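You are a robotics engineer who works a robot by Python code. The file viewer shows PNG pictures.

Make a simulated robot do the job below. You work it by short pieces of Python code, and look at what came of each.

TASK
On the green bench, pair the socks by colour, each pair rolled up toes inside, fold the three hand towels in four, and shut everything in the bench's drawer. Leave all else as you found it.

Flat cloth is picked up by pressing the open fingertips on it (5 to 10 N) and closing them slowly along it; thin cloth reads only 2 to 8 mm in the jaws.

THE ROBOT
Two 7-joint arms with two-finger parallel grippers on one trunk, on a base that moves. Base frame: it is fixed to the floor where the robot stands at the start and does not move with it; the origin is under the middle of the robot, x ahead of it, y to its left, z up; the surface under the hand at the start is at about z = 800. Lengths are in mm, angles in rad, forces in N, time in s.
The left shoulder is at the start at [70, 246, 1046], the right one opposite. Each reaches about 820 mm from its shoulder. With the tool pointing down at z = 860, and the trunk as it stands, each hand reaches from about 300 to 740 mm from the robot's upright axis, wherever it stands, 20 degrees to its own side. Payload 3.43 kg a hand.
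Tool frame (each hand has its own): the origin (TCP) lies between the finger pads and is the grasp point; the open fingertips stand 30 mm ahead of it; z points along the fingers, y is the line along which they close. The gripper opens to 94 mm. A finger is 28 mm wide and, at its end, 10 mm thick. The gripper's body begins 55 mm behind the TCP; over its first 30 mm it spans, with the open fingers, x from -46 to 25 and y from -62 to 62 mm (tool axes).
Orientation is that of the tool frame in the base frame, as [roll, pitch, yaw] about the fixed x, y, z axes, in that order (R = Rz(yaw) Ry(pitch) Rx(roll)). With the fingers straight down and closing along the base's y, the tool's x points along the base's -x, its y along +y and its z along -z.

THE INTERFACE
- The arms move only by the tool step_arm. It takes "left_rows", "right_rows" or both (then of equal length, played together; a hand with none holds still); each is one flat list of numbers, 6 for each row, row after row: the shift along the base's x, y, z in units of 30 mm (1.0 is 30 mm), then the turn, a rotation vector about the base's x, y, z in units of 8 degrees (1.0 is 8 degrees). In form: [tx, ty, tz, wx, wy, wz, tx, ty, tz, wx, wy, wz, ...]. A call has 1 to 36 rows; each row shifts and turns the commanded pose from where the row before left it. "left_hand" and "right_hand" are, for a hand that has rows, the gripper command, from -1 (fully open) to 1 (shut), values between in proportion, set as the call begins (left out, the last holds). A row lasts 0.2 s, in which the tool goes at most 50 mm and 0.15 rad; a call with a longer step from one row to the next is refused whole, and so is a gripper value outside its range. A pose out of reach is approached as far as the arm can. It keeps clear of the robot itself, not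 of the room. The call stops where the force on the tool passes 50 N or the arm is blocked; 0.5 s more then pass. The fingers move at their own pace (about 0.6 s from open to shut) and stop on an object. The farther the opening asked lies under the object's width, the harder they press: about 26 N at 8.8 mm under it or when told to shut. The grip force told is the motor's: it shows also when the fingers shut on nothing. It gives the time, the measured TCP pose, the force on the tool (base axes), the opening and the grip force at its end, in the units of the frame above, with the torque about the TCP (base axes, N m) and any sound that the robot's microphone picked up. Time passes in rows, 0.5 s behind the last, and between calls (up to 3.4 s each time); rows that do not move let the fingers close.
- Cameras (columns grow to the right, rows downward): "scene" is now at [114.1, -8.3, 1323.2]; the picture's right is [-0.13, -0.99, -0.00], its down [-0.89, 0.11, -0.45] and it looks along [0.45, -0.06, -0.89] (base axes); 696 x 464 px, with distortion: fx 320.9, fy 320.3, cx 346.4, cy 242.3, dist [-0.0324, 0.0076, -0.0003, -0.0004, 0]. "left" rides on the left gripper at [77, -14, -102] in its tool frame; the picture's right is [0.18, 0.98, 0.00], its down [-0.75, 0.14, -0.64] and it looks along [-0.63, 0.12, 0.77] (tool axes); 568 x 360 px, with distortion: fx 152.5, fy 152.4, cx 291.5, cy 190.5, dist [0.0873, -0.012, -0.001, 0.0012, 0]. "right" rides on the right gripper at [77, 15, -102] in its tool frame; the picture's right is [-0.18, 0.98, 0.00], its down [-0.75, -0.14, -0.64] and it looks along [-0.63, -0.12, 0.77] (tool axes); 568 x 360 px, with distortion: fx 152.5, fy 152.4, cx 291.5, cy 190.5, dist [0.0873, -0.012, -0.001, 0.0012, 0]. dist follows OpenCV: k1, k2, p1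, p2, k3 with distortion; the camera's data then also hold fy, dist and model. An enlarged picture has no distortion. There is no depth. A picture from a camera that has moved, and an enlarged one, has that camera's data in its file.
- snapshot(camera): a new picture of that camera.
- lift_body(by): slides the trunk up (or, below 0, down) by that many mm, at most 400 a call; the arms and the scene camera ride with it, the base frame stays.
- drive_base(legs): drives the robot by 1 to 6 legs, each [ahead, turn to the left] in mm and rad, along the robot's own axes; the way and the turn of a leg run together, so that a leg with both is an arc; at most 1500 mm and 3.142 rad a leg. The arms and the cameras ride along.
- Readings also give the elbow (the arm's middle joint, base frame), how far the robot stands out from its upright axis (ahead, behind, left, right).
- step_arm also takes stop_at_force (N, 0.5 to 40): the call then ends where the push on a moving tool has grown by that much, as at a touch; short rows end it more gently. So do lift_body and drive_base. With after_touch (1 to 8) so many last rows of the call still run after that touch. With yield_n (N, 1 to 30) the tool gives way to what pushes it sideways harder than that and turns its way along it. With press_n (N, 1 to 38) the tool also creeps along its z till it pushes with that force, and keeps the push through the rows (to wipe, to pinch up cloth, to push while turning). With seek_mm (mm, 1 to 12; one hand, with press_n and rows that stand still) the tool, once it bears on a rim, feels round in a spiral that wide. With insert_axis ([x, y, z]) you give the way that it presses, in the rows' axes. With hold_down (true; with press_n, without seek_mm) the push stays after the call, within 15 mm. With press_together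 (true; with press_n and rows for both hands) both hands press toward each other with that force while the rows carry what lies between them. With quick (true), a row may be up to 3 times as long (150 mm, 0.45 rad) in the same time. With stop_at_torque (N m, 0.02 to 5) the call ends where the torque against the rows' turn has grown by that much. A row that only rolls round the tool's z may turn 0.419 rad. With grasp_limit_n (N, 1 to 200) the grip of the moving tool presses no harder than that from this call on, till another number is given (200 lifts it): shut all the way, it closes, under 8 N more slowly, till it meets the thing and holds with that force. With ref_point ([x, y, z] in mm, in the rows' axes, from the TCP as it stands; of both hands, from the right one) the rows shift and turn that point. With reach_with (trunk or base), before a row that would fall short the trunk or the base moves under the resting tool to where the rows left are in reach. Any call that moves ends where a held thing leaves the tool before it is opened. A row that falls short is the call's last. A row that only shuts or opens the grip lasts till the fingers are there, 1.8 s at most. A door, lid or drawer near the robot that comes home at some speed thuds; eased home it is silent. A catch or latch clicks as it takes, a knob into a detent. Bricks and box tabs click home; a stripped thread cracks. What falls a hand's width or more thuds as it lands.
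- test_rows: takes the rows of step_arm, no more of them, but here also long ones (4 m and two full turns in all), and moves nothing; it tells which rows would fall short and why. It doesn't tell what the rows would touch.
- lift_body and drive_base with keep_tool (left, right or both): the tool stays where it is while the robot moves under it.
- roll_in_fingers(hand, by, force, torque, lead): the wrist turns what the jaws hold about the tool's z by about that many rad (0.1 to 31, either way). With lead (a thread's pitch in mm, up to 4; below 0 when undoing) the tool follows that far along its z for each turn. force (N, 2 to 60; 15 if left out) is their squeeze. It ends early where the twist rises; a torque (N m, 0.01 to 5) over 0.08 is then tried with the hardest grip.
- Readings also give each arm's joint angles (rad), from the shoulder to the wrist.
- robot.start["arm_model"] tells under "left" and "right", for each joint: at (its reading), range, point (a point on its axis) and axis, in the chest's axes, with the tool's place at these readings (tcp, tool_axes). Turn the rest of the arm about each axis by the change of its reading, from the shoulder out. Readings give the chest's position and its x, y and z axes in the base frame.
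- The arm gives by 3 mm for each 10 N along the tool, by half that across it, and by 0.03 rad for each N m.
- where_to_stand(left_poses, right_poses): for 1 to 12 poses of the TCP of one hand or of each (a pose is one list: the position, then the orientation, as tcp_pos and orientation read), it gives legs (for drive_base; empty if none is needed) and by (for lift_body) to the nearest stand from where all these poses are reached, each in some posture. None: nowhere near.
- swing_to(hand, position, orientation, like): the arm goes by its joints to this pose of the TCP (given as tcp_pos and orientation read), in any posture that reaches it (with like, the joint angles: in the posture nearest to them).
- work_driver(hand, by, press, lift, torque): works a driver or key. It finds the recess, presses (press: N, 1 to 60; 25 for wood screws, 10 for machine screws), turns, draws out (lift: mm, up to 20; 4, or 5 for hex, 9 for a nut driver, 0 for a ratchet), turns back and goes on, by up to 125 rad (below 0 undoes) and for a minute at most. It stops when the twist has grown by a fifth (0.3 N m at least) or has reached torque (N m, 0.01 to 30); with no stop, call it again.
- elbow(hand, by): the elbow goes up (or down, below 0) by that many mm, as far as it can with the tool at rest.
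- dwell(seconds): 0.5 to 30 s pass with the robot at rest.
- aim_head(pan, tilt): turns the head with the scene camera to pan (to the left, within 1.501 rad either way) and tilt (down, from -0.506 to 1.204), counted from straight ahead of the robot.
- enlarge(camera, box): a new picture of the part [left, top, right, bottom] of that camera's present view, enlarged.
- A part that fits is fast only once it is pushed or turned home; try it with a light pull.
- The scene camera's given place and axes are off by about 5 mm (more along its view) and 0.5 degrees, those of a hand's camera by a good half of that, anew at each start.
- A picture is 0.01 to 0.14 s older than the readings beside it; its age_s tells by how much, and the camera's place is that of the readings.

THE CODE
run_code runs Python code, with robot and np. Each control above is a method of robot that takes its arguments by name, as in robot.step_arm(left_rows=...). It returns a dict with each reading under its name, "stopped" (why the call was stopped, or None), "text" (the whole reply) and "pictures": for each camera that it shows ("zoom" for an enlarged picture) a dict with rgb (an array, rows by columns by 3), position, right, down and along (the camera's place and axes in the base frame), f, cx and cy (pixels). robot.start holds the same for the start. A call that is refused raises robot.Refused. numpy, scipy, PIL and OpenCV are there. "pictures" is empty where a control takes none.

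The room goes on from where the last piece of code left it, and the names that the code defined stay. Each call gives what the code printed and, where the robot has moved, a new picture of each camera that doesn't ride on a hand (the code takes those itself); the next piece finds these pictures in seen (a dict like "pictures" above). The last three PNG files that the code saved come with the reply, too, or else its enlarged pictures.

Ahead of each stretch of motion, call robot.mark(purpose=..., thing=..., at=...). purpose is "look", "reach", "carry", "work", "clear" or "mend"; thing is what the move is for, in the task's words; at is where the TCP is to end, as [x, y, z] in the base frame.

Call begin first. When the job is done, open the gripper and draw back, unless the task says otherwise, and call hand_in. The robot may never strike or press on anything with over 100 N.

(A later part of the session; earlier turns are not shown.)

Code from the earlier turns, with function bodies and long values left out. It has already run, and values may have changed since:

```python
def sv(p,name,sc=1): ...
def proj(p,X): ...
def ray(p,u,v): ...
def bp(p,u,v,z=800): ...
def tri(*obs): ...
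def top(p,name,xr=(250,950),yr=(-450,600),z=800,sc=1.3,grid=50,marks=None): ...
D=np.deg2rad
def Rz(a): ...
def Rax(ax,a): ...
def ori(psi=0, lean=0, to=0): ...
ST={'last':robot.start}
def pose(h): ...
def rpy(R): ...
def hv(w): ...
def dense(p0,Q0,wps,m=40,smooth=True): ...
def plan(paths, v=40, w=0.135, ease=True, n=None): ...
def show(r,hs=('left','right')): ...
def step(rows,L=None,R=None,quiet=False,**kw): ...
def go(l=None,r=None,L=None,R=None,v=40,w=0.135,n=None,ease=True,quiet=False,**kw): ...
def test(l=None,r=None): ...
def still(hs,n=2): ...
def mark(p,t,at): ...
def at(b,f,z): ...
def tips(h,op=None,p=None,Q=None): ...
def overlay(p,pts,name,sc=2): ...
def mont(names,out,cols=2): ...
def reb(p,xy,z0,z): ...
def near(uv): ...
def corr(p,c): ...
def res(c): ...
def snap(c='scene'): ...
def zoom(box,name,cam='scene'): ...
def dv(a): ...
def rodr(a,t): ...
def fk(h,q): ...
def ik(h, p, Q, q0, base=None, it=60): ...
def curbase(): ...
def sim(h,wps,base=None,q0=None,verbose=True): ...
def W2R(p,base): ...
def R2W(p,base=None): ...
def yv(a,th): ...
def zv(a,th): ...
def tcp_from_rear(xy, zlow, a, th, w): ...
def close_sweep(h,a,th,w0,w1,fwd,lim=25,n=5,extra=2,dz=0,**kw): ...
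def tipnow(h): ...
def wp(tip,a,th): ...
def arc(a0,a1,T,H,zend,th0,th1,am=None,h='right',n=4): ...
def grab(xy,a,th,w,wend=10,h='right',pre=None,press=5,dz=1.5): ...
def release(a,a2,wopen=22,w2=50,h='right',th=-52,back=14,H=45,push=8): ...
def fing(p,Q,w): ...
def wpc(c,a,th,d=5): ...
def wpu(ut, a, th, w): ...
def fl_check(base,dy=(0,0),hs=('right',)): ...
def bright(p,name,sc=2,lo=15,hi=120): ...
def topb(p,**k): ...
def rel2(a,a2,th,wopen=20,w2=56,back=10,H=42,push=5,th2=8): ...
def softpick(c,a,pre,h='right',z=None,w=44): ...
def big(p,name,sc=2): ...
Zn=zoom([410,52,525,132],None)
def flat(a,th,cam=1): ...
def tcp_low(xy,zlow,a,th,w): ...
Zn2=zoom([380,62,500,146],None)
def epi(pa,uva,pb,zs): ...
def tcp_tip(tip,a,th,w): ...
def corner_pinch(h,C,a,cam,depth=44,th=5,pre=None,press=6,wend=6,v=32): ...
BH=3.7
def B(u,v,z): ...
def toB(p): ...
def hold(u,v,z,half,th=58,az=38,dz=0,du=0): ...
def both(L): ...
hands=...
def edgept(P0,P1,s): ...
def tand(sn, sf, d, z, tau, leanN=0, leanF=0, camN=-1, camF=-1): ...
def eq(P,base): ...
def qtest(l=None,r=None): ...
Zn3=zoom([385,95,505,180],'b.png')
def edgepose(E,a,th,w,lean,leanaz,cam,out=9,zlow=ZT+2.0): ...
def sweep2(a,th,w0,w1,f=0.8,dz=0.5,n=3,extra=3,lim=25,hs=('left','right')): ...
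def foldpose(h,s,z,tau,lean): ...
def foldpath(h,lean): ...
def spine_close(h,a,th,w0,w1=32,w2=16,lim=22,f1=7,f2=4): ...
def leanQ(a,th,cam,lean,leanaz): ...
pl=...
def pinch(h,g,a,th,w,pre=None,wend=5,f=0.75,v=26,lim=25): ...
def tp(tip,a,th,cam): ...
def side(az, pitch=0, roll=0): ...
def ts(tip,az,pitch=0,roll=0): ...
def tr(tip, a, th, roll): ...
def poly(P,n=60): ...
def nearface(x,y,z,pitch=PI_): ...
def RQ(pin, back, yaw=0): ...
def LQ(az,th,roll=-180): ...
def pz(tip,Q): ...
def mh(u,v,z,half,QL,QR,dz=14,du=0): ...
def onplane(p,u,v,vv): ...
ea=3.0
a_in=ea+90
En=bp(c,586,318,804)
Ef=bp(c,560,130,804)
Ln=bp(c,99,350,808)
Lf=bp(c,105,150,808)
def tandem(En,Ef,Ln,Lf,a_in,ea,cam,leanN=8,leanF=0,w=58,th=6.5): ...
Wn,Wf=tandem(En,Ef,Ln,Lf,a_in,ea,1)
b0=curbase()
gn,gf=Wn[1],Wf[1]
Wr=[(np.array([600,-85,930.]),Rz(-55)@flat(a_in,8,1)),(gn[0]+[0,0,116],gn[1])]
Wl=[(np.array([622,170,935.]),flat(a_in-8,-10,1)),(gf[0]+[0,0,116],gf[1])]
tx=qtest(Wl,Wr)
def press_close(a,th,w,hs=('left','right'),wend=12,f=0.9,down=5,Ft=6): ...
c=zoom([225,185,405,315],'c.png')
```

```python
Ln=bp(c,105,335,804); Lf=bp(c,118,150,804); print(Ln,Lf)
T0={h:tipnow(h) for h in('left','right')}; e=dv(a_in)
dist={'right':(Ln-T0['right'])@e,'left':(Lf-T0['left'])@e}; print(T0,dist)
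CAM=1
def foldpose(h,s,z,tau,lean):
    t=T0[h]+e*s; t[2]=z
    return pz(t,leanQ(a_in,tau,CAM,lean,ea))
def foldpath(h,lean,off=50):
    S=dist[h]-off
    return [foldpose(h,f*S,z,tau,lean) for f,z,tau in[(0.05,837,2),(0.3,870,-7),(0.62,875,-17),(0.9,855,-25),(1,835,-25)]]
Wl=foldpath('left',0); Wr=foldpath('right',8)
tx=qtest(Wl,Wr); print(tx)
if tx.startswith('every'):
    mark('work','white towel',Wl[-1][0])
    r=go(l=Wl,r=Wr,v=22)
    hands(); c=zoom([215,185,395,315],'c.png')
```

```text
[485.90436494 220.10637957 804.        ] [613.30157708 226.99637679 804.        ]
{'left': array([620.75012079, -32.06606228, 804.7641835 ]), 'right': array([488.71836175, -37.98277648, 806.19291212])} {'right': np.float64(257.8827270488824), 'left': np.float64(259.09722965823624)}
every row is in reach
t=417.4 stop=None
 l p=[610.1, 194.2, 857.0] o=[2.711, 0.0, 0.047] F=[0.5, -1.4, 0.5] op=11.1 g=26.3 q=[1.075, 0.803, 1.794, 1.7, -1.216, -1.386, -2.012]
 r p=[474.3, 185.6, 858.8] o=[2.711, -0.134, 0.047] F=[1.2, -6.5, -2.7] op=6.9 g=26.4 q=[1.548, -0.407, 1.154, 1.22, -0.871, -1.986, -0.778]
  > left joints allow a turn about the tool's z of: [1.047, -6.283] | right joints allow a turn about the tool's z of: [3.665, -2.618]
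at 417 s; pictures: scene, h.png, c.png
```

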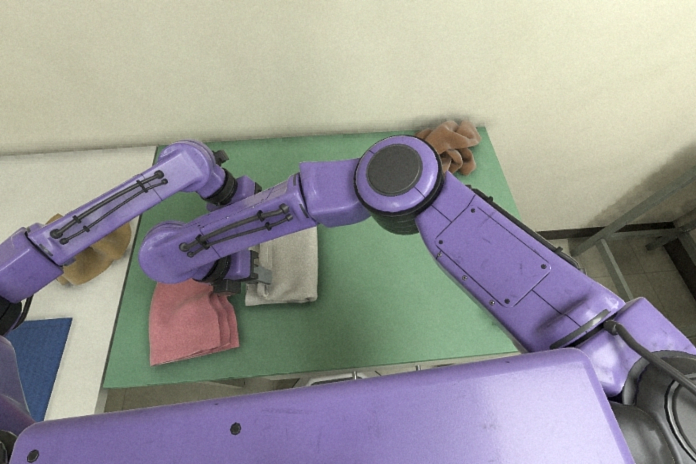

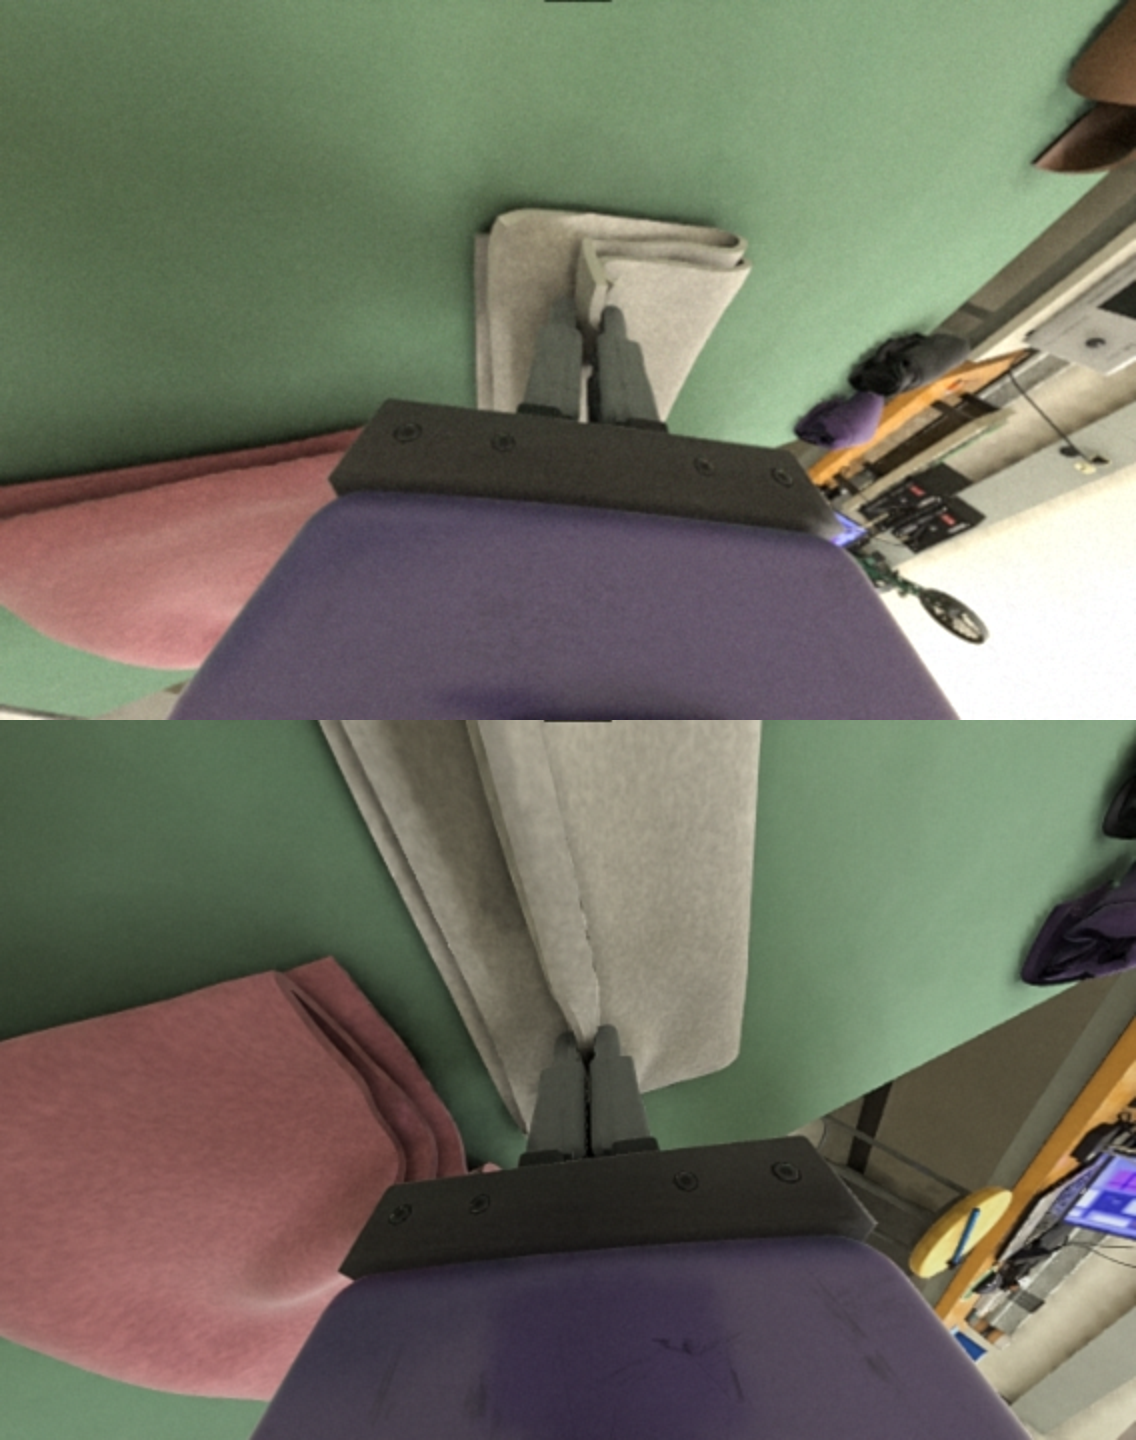

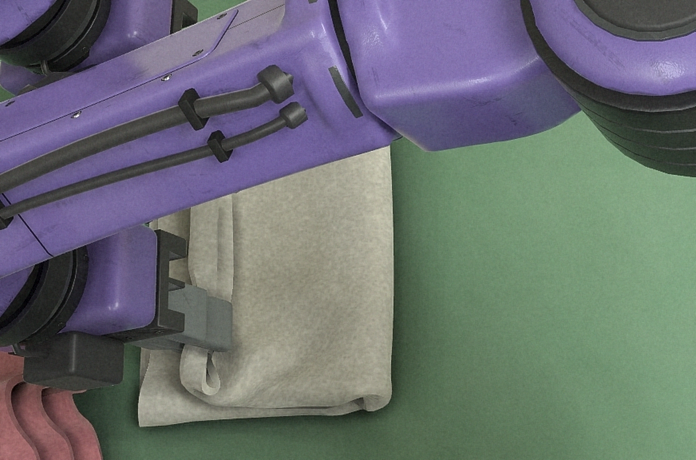

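```python
S={h:dist[h]-50 for h in dist}
W1l=[foldpose('left',S['left']+3,828,-20,0)];W1r=[foldpose('right',S['right']+3,829,-19,8)]
W2l=[foldpose('left',S['left']+38,829,-11,0),foldpose('left',S['left']+48,865,-4,0)];W2r=[foldpose('right',S['right']+38,830,-8,8),foldpose('right',S['right']+46,865,0,8)]
tx=qtest(W1l+W2l,W1r+W2r); print(tx)
if tx.startswith('every'):
    mark('clear','white towel',W2l[-1][0])
    r=go(l=W1l,r=W1r,L=36,R=36,n=3,quiet=True)
    r=go(l=W2l,r=W2r,v=16)
    c=zoom([215,185,395,315],'c.png'); hands(); Zn4=zoom([395,110,495,195],'a.png')
```

```text
every row is in reach
t=420.4 stop=None
 l p=[607.2, 227.0, 894.7] o=[3.072, -0.003, 0.052] F=[0.1, -1.5, 0.4] op=36.1 g=0.1 q=[1.299, 0.768, 1.655, 1.758, -1.211, -1.737, -1.679]
 r p=[471.3, 214.9, 894.8] o=[-3.138, -0.141, 0.049] F=[0.6, -6.8, -3.8] op=35.9 g=0.1 q=[1.557, -0.161, 1.332, 1.546, -1.236, -1.627, -0.855]
  > left joints allow a turn about the tool's z of: [1.396, -6.109] | right joints allow a turn about the tool's z of: [3.491, -2.269]
at 420 s; pictures: scene, c.png, h.png, a.png
```

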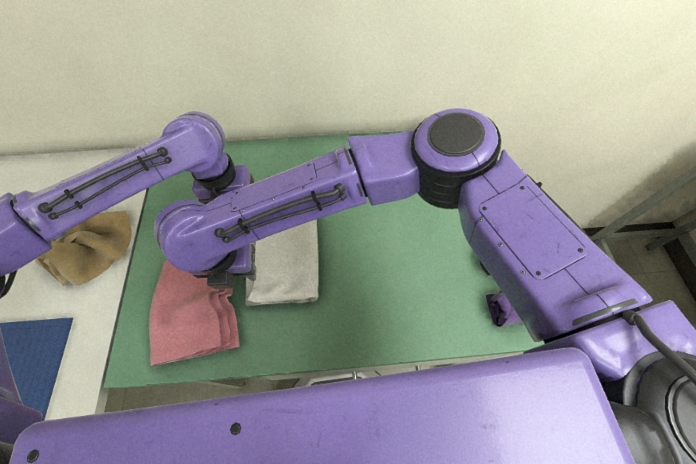

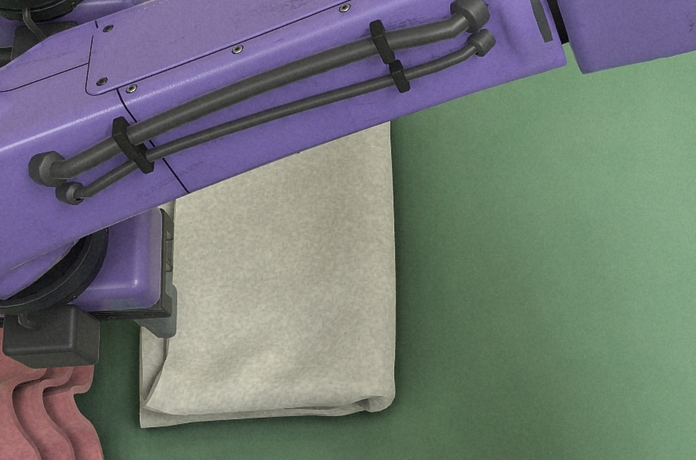

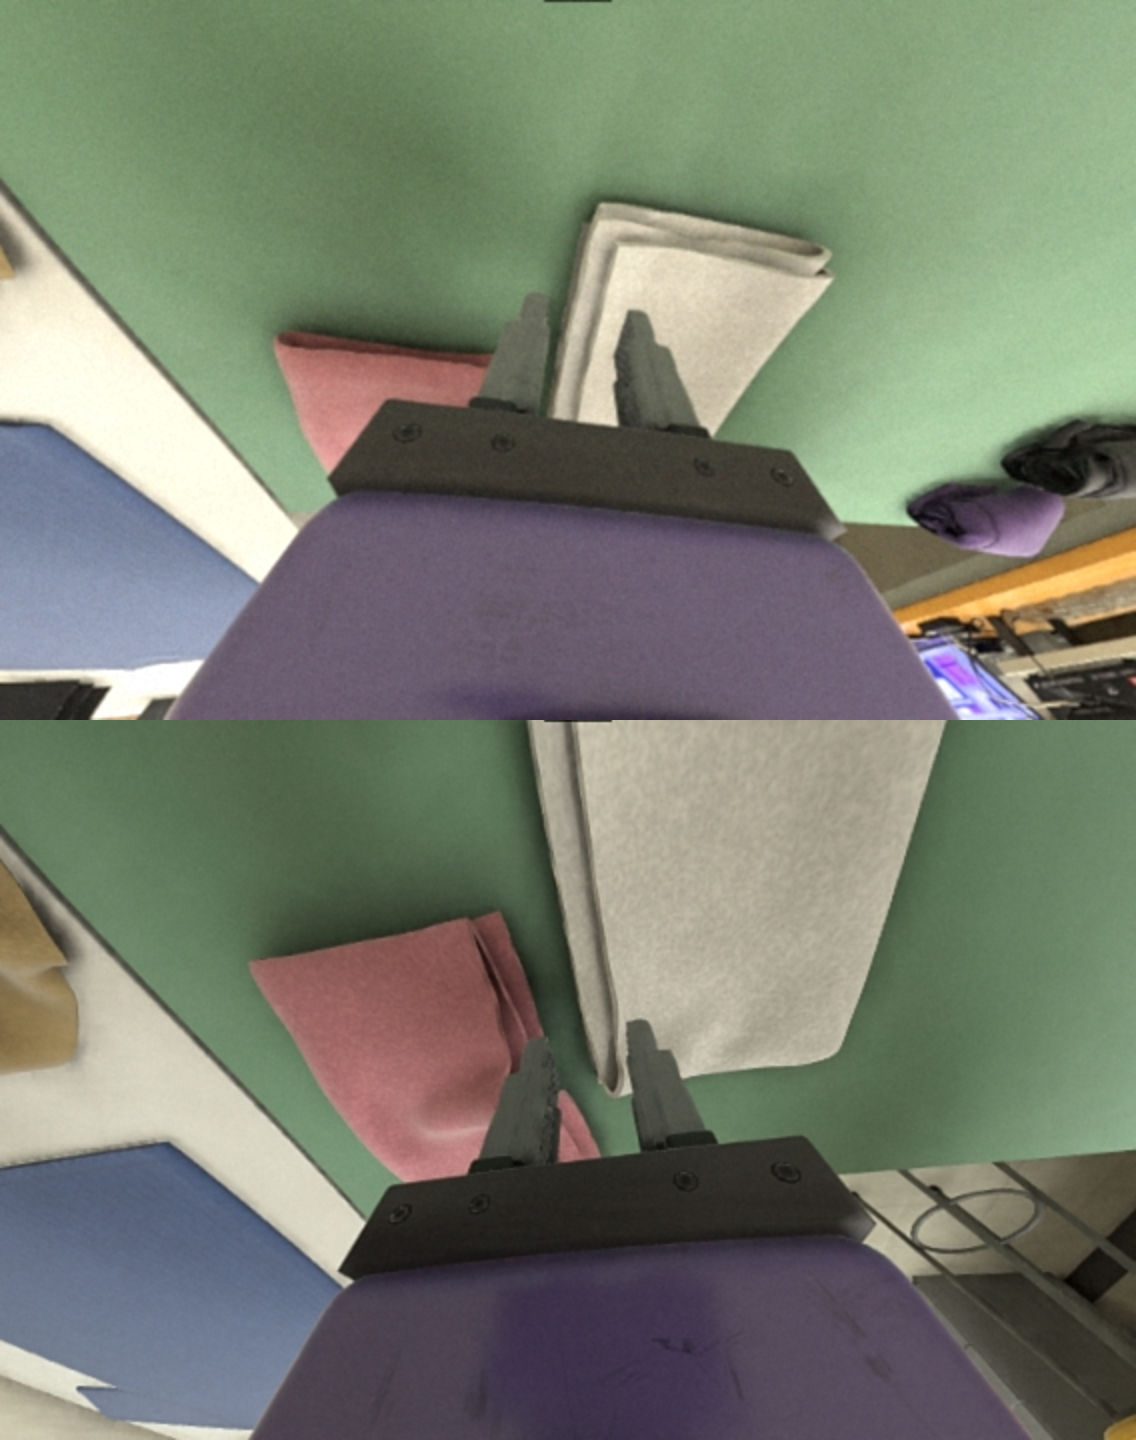

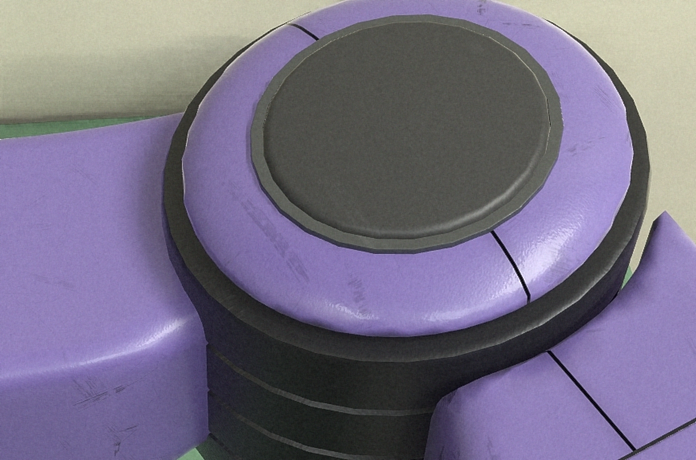

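```python
sv(Zn,'a.png'); sv(Zn2,'b.png'); sv(Zn3,'c.png')
b0=curbase()
ea=BH; a_in=ea-90
En=B(480,12,804);Ef=B(615,12,804);Ln=B(480,-280,804);Lf=B(615,-280,804)
Wn,Wf=tandem(En,Ef,Ln,Lf,a_in,ea,-1)
for hd in (-7,-10,-13,-16):
    base=(b0[0],b0[1],hd,1170)
    pre_l=[(Wn[0][0]+[150,100,60],Wn[0][1]),(Wn[0][0]+[100,160,60],Wn[0][1]),(Wn[0][0]+[0,100,30],Wn[0][1])]; pre_r=[(Wf[0][0]+[-150,-100,60],Wf[0][1]),(Wf[0][0]+[-50,-200,60],Wf[0][1]),(Wf[0][0]+[0,-100,40],Wf[0][1])]
    print(hd,qtest([eq(x,base) for x in pre_l+Wn],[eq(x,base) for x in pre_r+Wf])[:420])
```

```text
-7 left hand would fall short: row 8, 9, 10 (row 8: the arm would meet the robot's body; short by 39.0 mm and 0.052 rad; no clear posture reaches the last pose from here; with reach_with the robot looks for a place from which the rows are in reach)
-10 left hand would fall short: row 3, 8, 9 (row 3: joint 4 at its end (1 is at the shoulder); short by 19.0 mm and 0.0 rad; no clear posture reaches the last pose from here; with reach_with the robot looks for a place from which the rows are in reach)
-13 left hand would fall short: row 3, 4, 8, 9 (row 3: joint 4 at its end (1 is at the shoulder); short by 42.0 mm and 0.0 rad; no clear posture reaches the last pose from here; with reach_with the robot looks for a place from which the rows are in reach)
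-16 left hand would fall short: row 3, 4, 8, 9 (row 3: joint 4 at its end (1 is at the shoulder); short by 65.0 mm and 0.0 rad; the last pose is in reach with the trunk moved by -300.0 mm; with reach_with the robot looks for a place from which the rows are in reach)
at 420 s; pictures: scene, a.png, b.png, c.png
```

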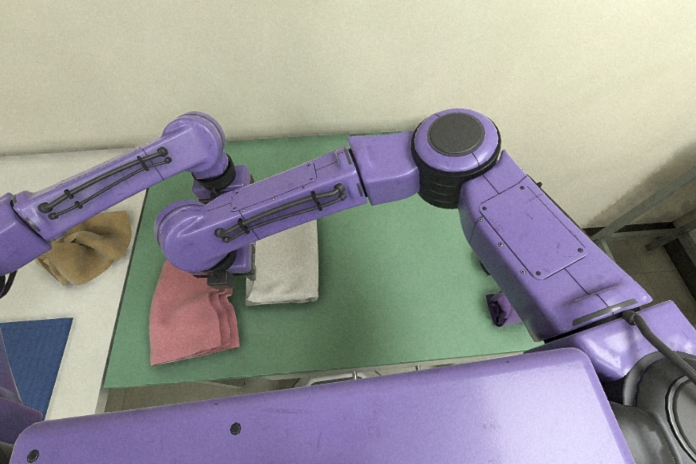

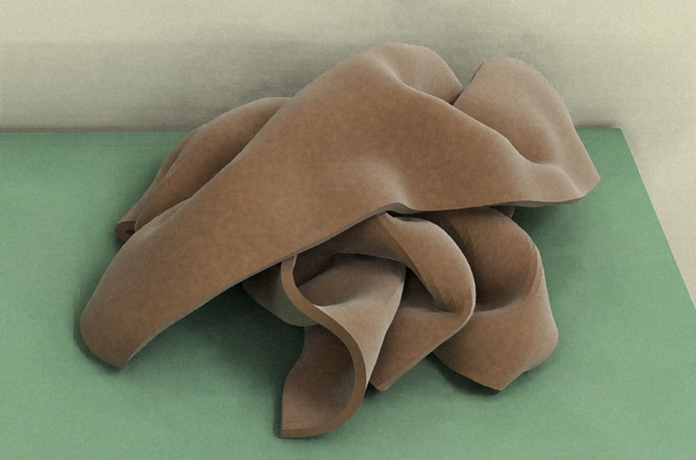

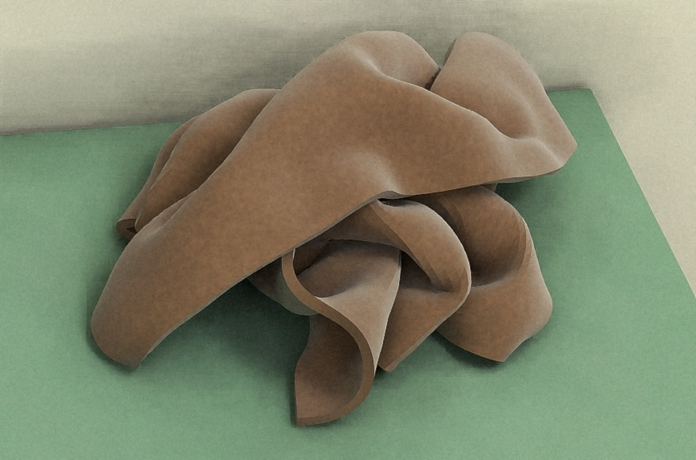

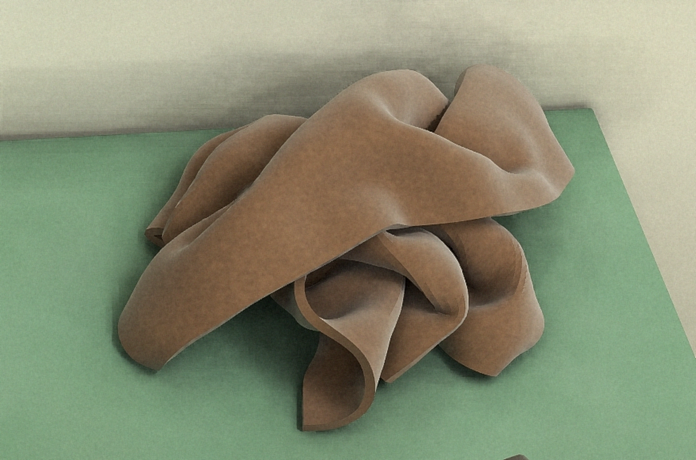

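```python
def tandem(En,Ef,Ln,Lf,a_in,ea,cam,leanN=8,leanF=0,w=58,th=6.5,te=25):
    gn=edgepose(En,a_in,th,w,leanN,ea,cam,zlow=799.0); gf=edgepose(Ef,a_in,th,w,leanF,ea,cam,zlow=799.0)
    out=[]
    for g,E,L,lean in((gn,En,Ln,leanN),(gf,Ef,Lf,leanF)):
        t0=E+36*dv(a_in); S=(L-E)@dv(a_in)-36-46
        W=[(g[0]+[0,0,30],g[1]),g]
        for s,z,tau in[(0.3*S,868,-7),(0.62*S,873,-.7*te),(S,826,-te),(S+38,830,-.3*te),(S+46,862,0)]:
            t=t0+s*dv(a_in); t[2]=z; W.append(pz(t,leanQ(a_in,tau,cam,lean,ea)))
        out.append(W)
    return out
En=B(485,10,804);Ef=B(620,10,804);Ln=B(485,-282,804);Lf=B(620,-282,804)
Wn,Wf=tandem(En,Ef,Ln,Lf,BH-90,BH,-1,te=20)
for hd,fw,cz in [(-13,0,1170),(-16,0,1170),(-19,0,1170),(-13,0,1130),(-16,0,1130),(-13,30,1170),(-16,30,1170),(-16,30,1130)]:
    base=(b0[0]+fw*np.cos(D(hd)),b0[1]+fw*np.sin(D(hd)),hd,cz)
    pre_l=[(Wn[0][0]+[150,100,60],Wn[0][1]),(Wn[0][0]+[100,160,60],Wn[0][1]),(Wn[0][0]+[20,40,20],Wn[0][1])]; pre_r=[(Wf[0][0]+[-150,-100,60],Wf[0][1]),(Wf[0][0]+[-50,-200,60],Wf[0][1]),(Wf[0][0]+[0,-100,40],Wf[0][1])]
    tx=qtest([eq(x,base) for x in pre_l+Wn],[eq(x,base) for x in pre_r+Wf])
    print(hd,fw,cz,' | '.join(l[:125] for l in tx.split('\n')))
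NA=tri((Zn,281,435),(Zn2,296,424),(Zn3,302,429)); print(NA)
for nm,ob in {'curlR':[(Zn,362,380),(Zn2,368,372),(Zn3,372,382)],'hem1far':[(Zn,305,327),(Zn2,311,315),(Zn3,318,332)],'curlTop':[(Zn,287,262),(Zn2,286,255),(Zn3,300,280)],'flapL':[(Zn,124,367),(Zn2,137,368),(Zn3,157,371)],'tipR':[(Zn,599,180),(Zn2,577,147),(Zn3,574,168)]}.items(): print(nm,tri(*ob))
```

```text
-13 0 1170 left hand would fall short: row 8 (row 8: the arm would meet the other arm; short by 6.0 mm and 0.0 rad; no clear posture rea
-16 0 1170 left hand would fall short: row 8, 9 (row 8: the arm would meet the other arm; short by 26.0 mm and 0.035 rad; the last pose 
-19 0 1170 left hand would fall short: row 8, 9 (row 8: the arm would meet the other arm; short by 39.0 mm and 0.035 rad; the last pose  | right hand would fall short: row 4, 5 (row 4: joint 2 at its end (1 is at the shoulder); short by 8.0 mm and 0.0 rad; another
-13 0 1130 left hand would fall short: row 8 (row 8: the arm would meet the other arm; short by 5.0 mm and 0.0 rad; no clear posture rea
-16 0 1130 left hand would fall short: row 8 (row 8: the arm would meet the other arm; short by 17.0 mm and 0.017 rad; the last pose is 
-13 30 1170 every row is in reach
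-16 30 1170 left hand would fall short: row 3, 4 (row 3: joint 4 at its end (1 is at the shoulder); short by 109.0 mm and 0.0 rad; the la
-16 30 1130 left hand would fall short: row 3, 4, 5, 6 (row 3: joint 4 at its end (1 is at the shoulder); short by 130.0 mm and 0.0 rad; 
(array([ 732.29083585, -210.88824302,  796.92975556]), [0.20830462091003782, 0.3492915476868035, 0.21272878380755877])
curlR (array([ 741.42436204, -237.71421451,  816.57796151]), [1.0679870572750496, 1.7312882060017882, 0.6969094340467893])
hem1far (array([ 768.25120504, -217.71933736,  820.06075051]), [0.19971809583398556, 0.5491594353889676, 0.3665195799539083])
curlTop (array([ 778.76638436, -204.86367894,  841.43547759]), [0.15104229033312358, 0.20566796266714726, 0.33590208450252124])
flapL (array([ 762.91271714, -148.51071806,  801.31606225]), [0.42159605651897264, 0.4225856880058175, 0.5758008116591565])
tipR (array([ 878.14285617, -362.181988  ,  810.54626344]), [0.6372108577906295, 1.0809712989238067, 0.4451374841569288])
at 420 s; pictures: scene
```

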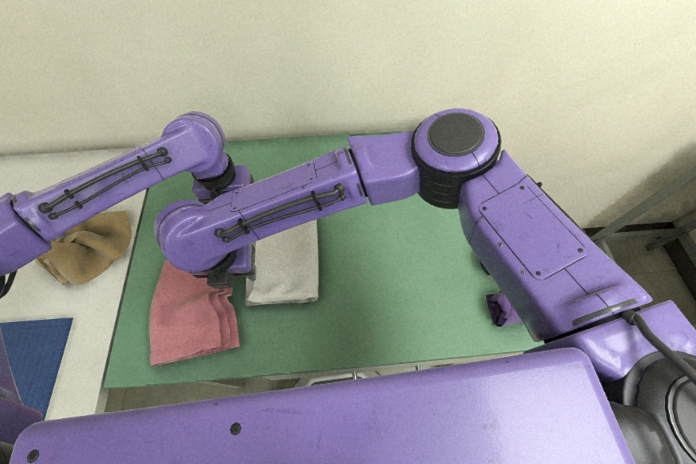

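```python
mark('reach','brown towel',[722,-228,835])
r=robot.drive_base(legs=[[0,D(-18.2)]]); ST['last']=r; print(curbase(),r['stopped'])
print(pose('left')[0],pose('right')[0])
Wr=[ts([600,-90,880],-10,-68),ts([700,-222,850],-6,-52)]
pl0=pose('left'); Wl=[(pl0[0]+[-15,15,30],pl0[1]),tp([600,140,925],-100,20,-1)]
tx=qtest(Wl,Wr); print(tx)
if tx.startswith('every'):
    r=go(l=Wl,r=Wr,R=30,v=38)
    pr=snap('right'); big(pr,'a.png',2); b=zoom([220,60,360,190],'b.png','right'); p=snap('scene'); big(p,'s.png',2)
```

```text
(128.1, 23.6, np.float64(-12.146705256773451), 1172.8) None
[646.9  65.9 894.9] [514.   97.5 894.3]
every row is in reach
t=424.7 stop=None
 l p=[601.4, 149.5, 953.7] o=[2.796, -0.002, -0.171] F=[0.2, -1.7, 0.5] op=36.1 g=0.1 q=[1.276, 1.253, 1.77, 2.084, -1.012, -1.527, -1.869]
 r p=[681.6, -220.9, 873.8] o=[3.14, -0.665, -0.101] F=[-1.5, -6.4, -4.1] op=29.9 g=0.0 q=[1.517, 0.658, 1.211, 1.751, -2.103, -1.098, -1.473]
  > left joints allow a turn about the tool's z of: [1.222, -4.887] | right joints allow a turn about the tool's z of: [5.061, -2.967]
at 425 s; pictures: scene, a.png, b.png, s.png
```

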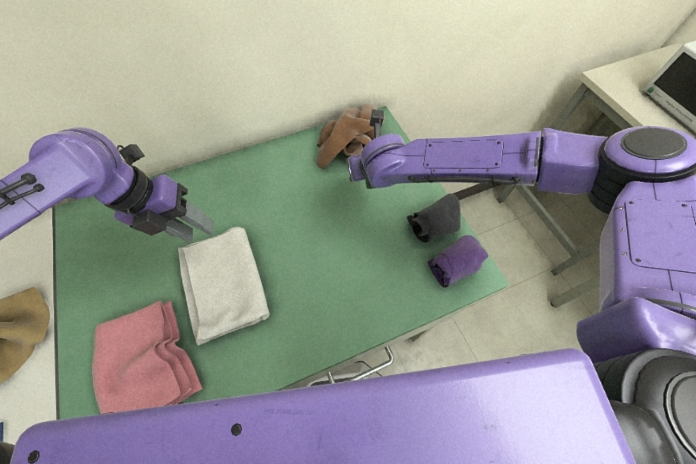

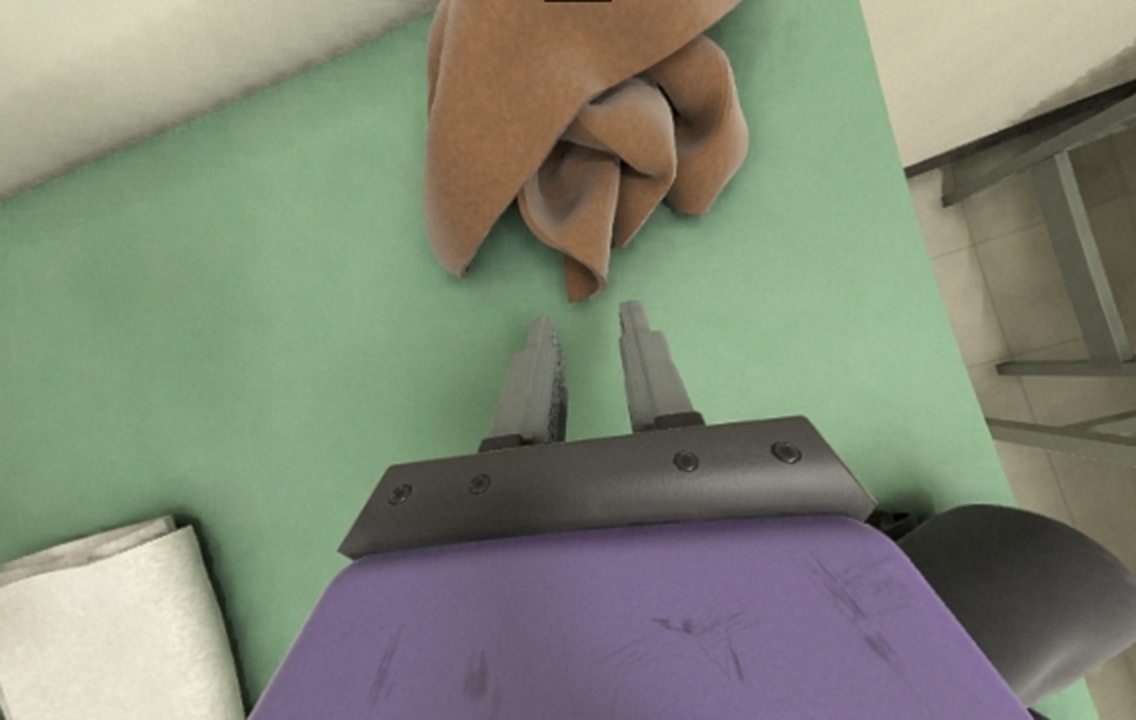

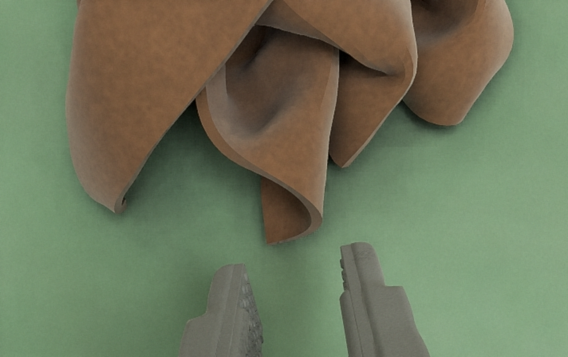

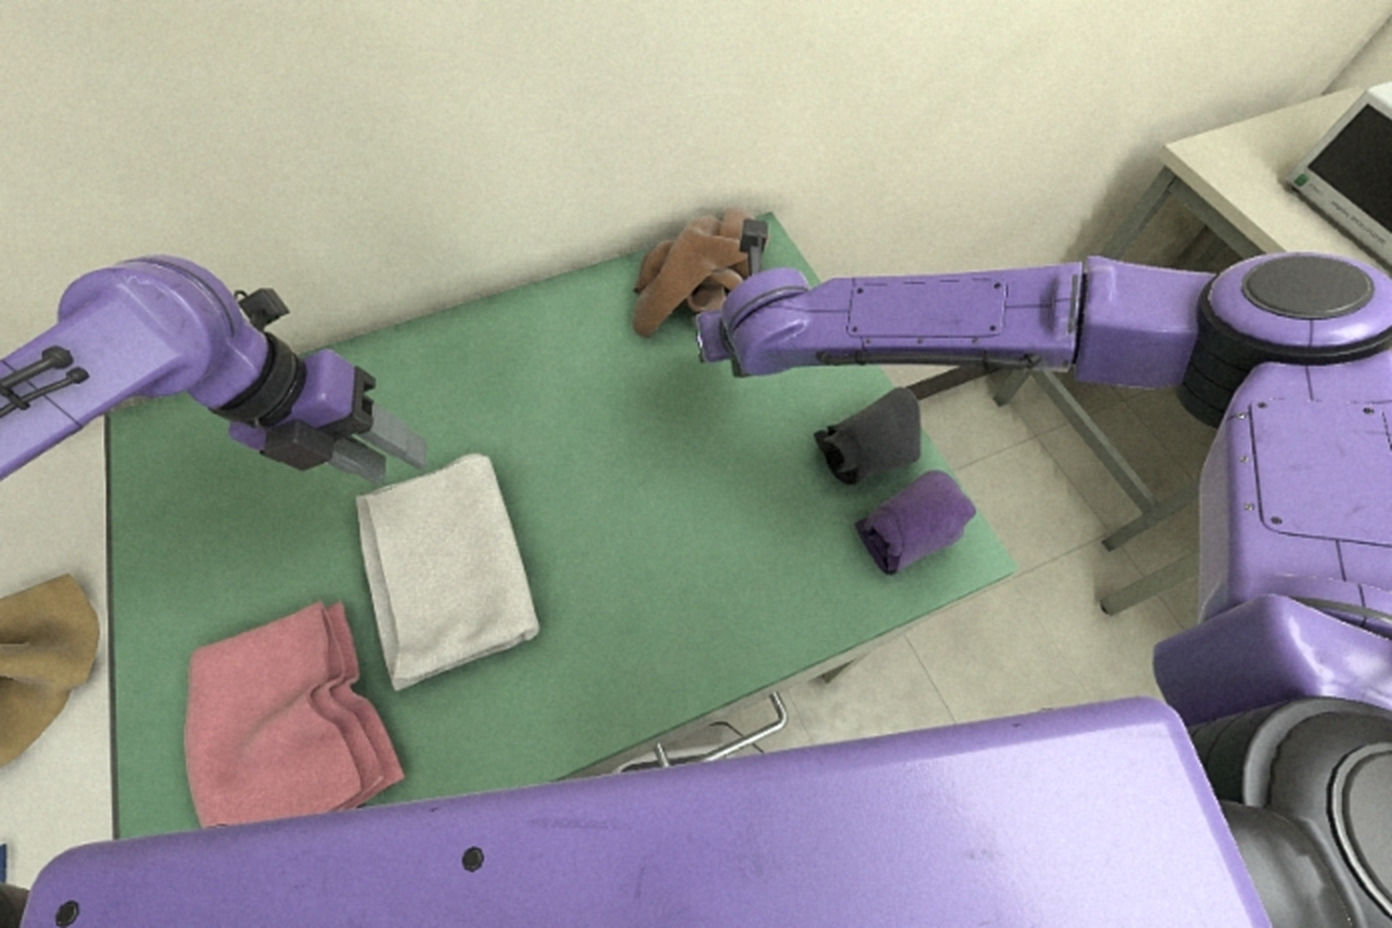

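```python
NA=tri((b,268,244),(Zn,281,435),(Zn3,302,429)); print(NA)
hb=poly([(302,429),(330,427),(352,420),(368,400),(371,380),(362,355),(340,335),(310,315),(299,295),(302,278)],300)
for uv in [(285,241),(305,235),(316,222),(310,207),(290,190),(262,172),(230,150),(205,115)]:
    best=min((tri((b,*uv),(Zn3,*q)) for q in hb),key=lambda x:x[1][0]+0.03*abs(x[0][2]-820)); print(uv,best[0].round(),np.round(best[1],1))
for uv in [(322,215),(325,180),(329,130),(336,60)]: print('wall',uv,bp(b,*uv,818).round(),bp(b,*uv,835).round())
print(bp(b,262,180,803),bp(b,345,167,803))
```

```text
(array([ 732.8677275 , -212.36255095,  795.49568315]), [2.554656969324603, 1.2967362065187522, 1.290529803532518])
(285, 241) [ 728. -223.  804.] [0. 0.]
(305, 235) [ 725. -232.  820.] [1.2 1.2]
(316, 222) [ 731. -236.  816.] [2.2 2.2]
(310, 207) [ 737. -237.  811.] [0. 0.]
(290, 190) [ 740. -231.  829.] [0. 0.]
(262, 172) [ 747. -223.  836.] [0.1 0.1]
(230, 150) [ 759. -213.  836.] [0.1 0.1]
(205, 115) [ 775. -207.  834.] [0. 0.]
wall (322, 215) [ 731. -241.  818.] [ 726. -241.  835.]
wall (325, 180) [ 744. -246.  818.] [ 738. -245.  835.]
wall (329, 130) [ 763. -252.  818.] [ 755. -251.  835.]
wall (336, 60) [ 789. -262.  818.] [ 779. -259.  835.]
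[ 757.61636181 -219.59529384  803.        ] [ 752.55777544 -256.3427835   803.        ]
at 425 s; pictures: none, as the robot has not moved
```

```python
G=ts([741,-239,816],-15,-38)
Wr=[(G[0]-34*G[1][:,2]+[-4,1,0],G[1]),(G[0]-14*G[1][:,2]+[-5,1,-4],G[1]),G]
tx=qtest(None,Wr); print(tx)
if tx.startswith('every'):
    mark('reach','brown towel',G[0])
    r=go(r=Wr,R=23,v=16)
    b=zoom([230,80,350,190],'b.png','right')
```

```text
every row is in reach
t=426.2 stop=None
 r p=[718.2, -232.1, 834.3] o=[-3.135, -0.908, -0.267] F=[-1.4, -6.0, -3.5] op=22.9 g=0.1 q=[1.363, 0.541, 1.201, 1.576, -2.517, -1.15, -1.084]
  > right joints allow a turn about the tool's z of: [4.712, -2.967]
at 426 s; pictures: scene, b.png
```

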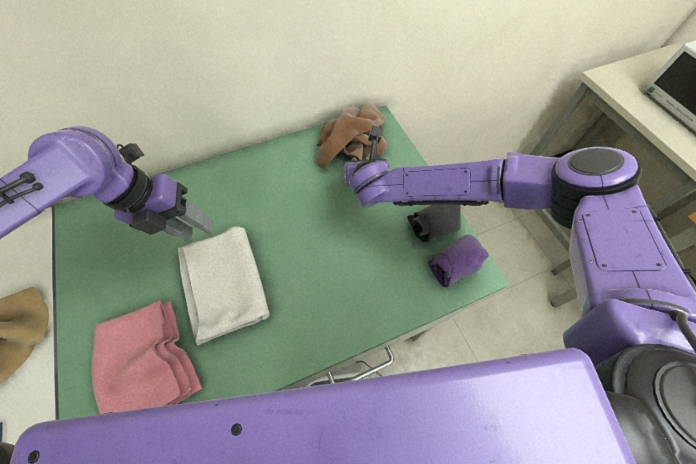

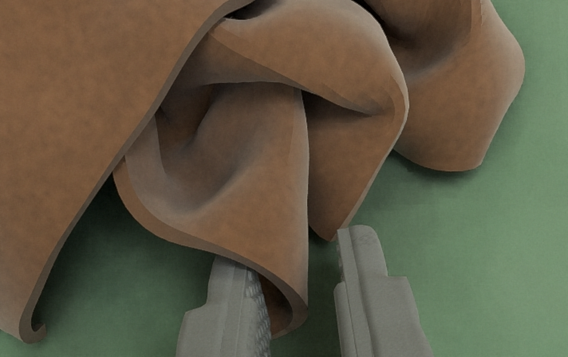

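```python
rw=np.zeros((3,6)); rw[0,:3]=(3*dv(-15)+2*dv(75))/30
r=step({'right':rw},R=0,grasp_limit_n=25)
b=zoom([230,80,350,190],'b.png','right')
```

```text
t=426.9 stop=None
 r p=[721.5, -231.1, 834.3] o=[-3.135, -0.908, -0.267] F=[-1.5, -6.6, -3.1] op=3.0 g=26.7 q=[1.365, 0.531, 1.201, 1.56, -2.512, -1.143, -1.089]
  > right joints allow a turn about the tool's z of: [4.712, -2.967]
at 427 s; pictures: scene, b.png
```

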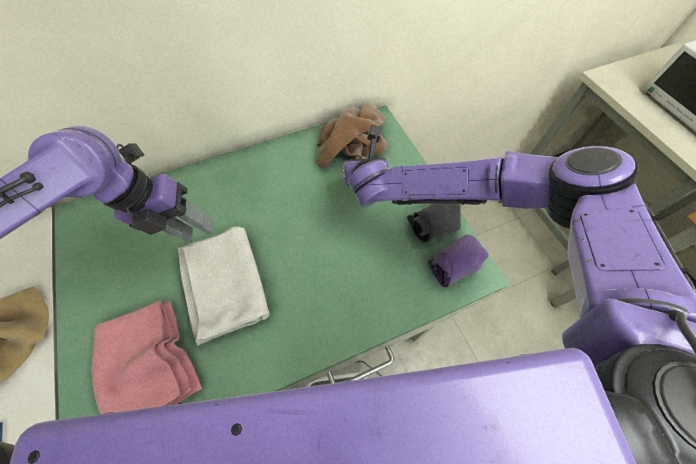

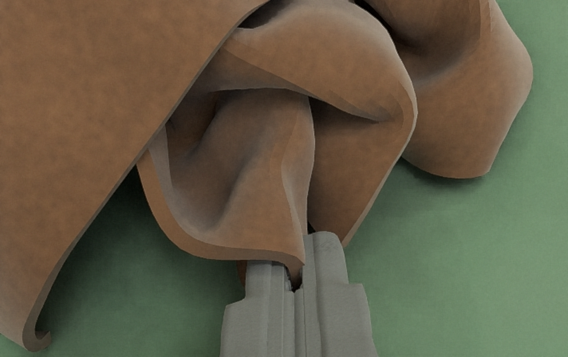

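```python
Wr=[ts([715,-225,870],-15,-45),(np.array([690,-205,1010.]),leanQ(78,10,1,22,-12)),(np.array([640,-180,1160.]),leanQ(78,24,1,8,-12)),tp([600,-150,1262],78,34,1)]
tx=qtest(None,Wr); print(tx)
if tx.startswith('every'):
    mark('carry','brown towel',Wr[-1][0]+[0,0,84])
    r=go(r=Wr,v=36)
    r=robot.lift_body(by=83); ST['last']=r; show(r)
    p=snap('scene'); big(p,'s.png',2); hands()
```

```text
every row is in reach
t=430.4 stop=None
 r p=[595.9, -166.3, 1287.0] o=[-2.553, 0.0, -0.21] F=[-3.3, -7.3, -5.0] op=2.9 g=25.7 q=[2.066, 0.668, 1.672, 1.438, -0.246, -1.874, -1.595]
  > right joints allow a turn about the tool's z of: [5.411, -2.094]
t=432.3 stop=None
 l p=[602.0, 149.5, 1036.0] o=[2.798, 0.0, -0.171] F=[0.4, -1.5, 0.3] op=36.1 g=0.1 q=[1.246, 1.25, 1.803, 2.082, -1.012, -1.543, -1.861]
 r p=[597.1, -166.0, 1369.2] o=[-2.555, 0.0, -0.209] F=[-2.9, -7.2, -5.2] op=2.9 g=26.2 q=[2.056, 0.665, 1.686, 1.436, -0.253, -1.88, -1.588]
at 435 s; pictures: scene, s.png, h.png
```

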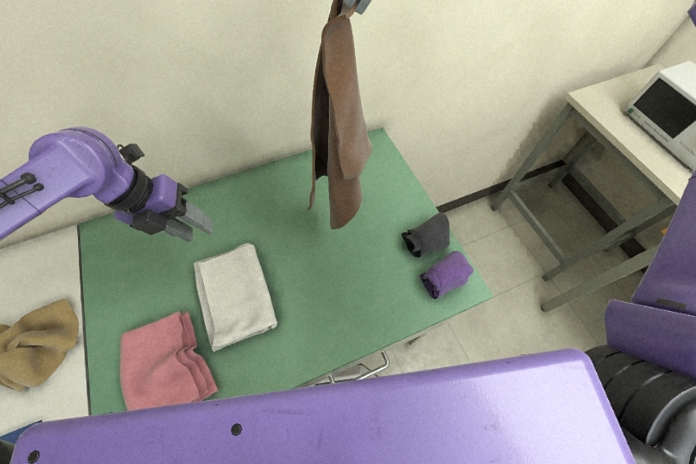

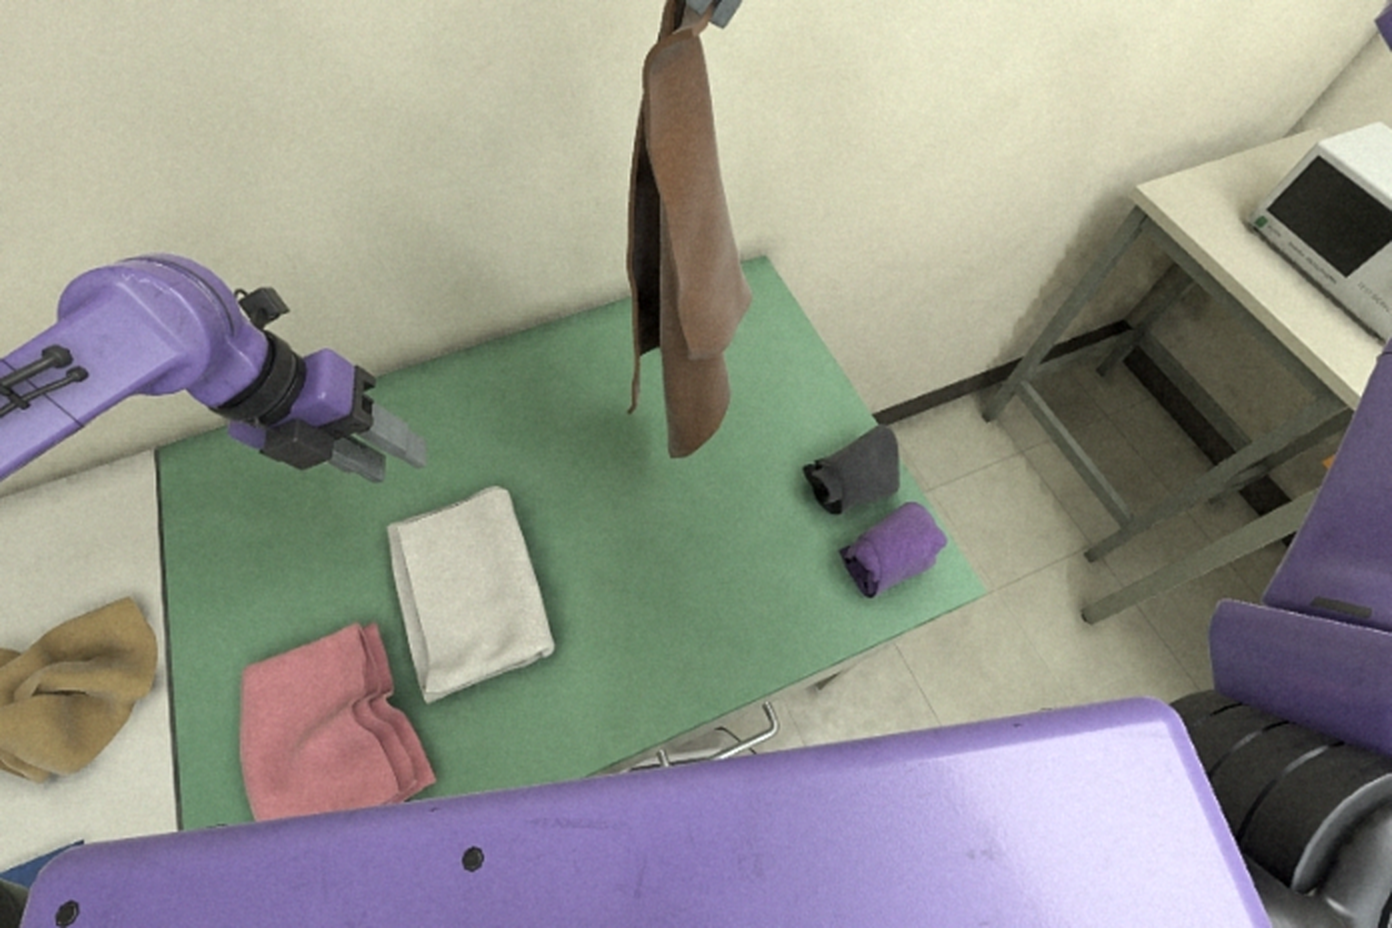

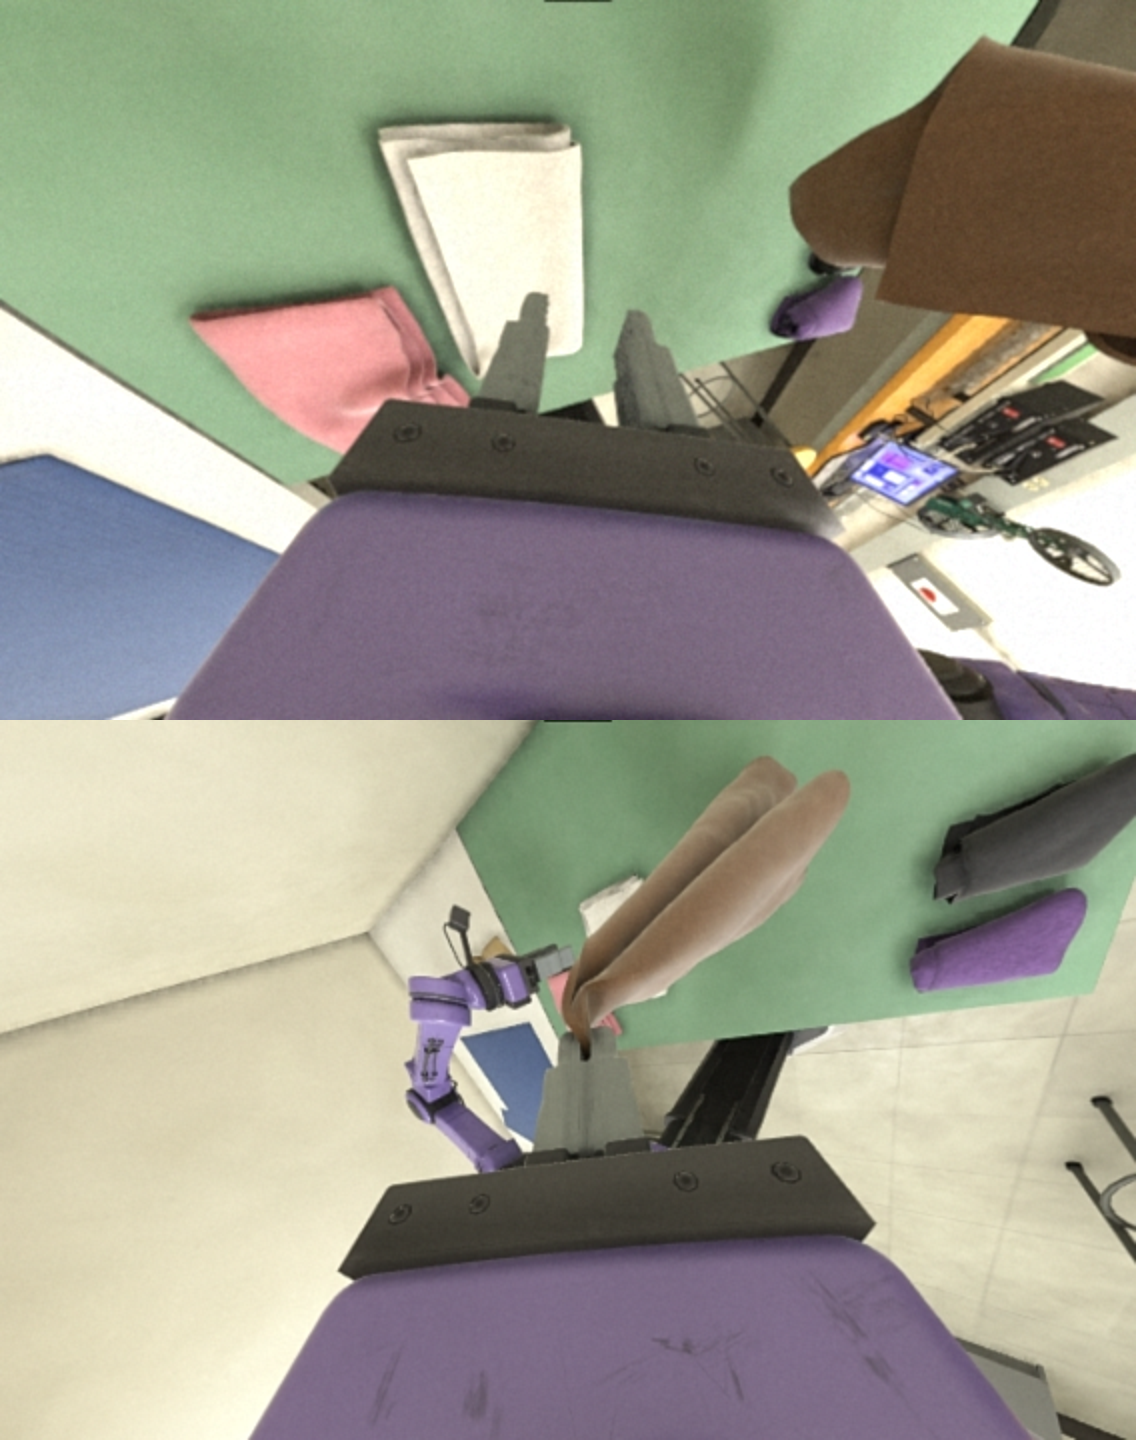

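```python
c=zoom([270,0,420,125],'a.png'); c2=zoom([275,110,405,240],'b.png'); b=zoom([270,5,440,175],'c.png','right')
X,er=tri((p,315,206),(pl,439,149.5)); t=tipnow('right'); print(t,X,er,np.linalg.norm(X-t))
```

```text
[ 600.54539963 -149.75556572 1344.215053  ] [ 580.77574274  -76.60834719 1006.09302463] [1.5743700196995971, 1.574370019699495] 346.50809656319245
at 438 s; pictures: a.png, b.png, c.png
```

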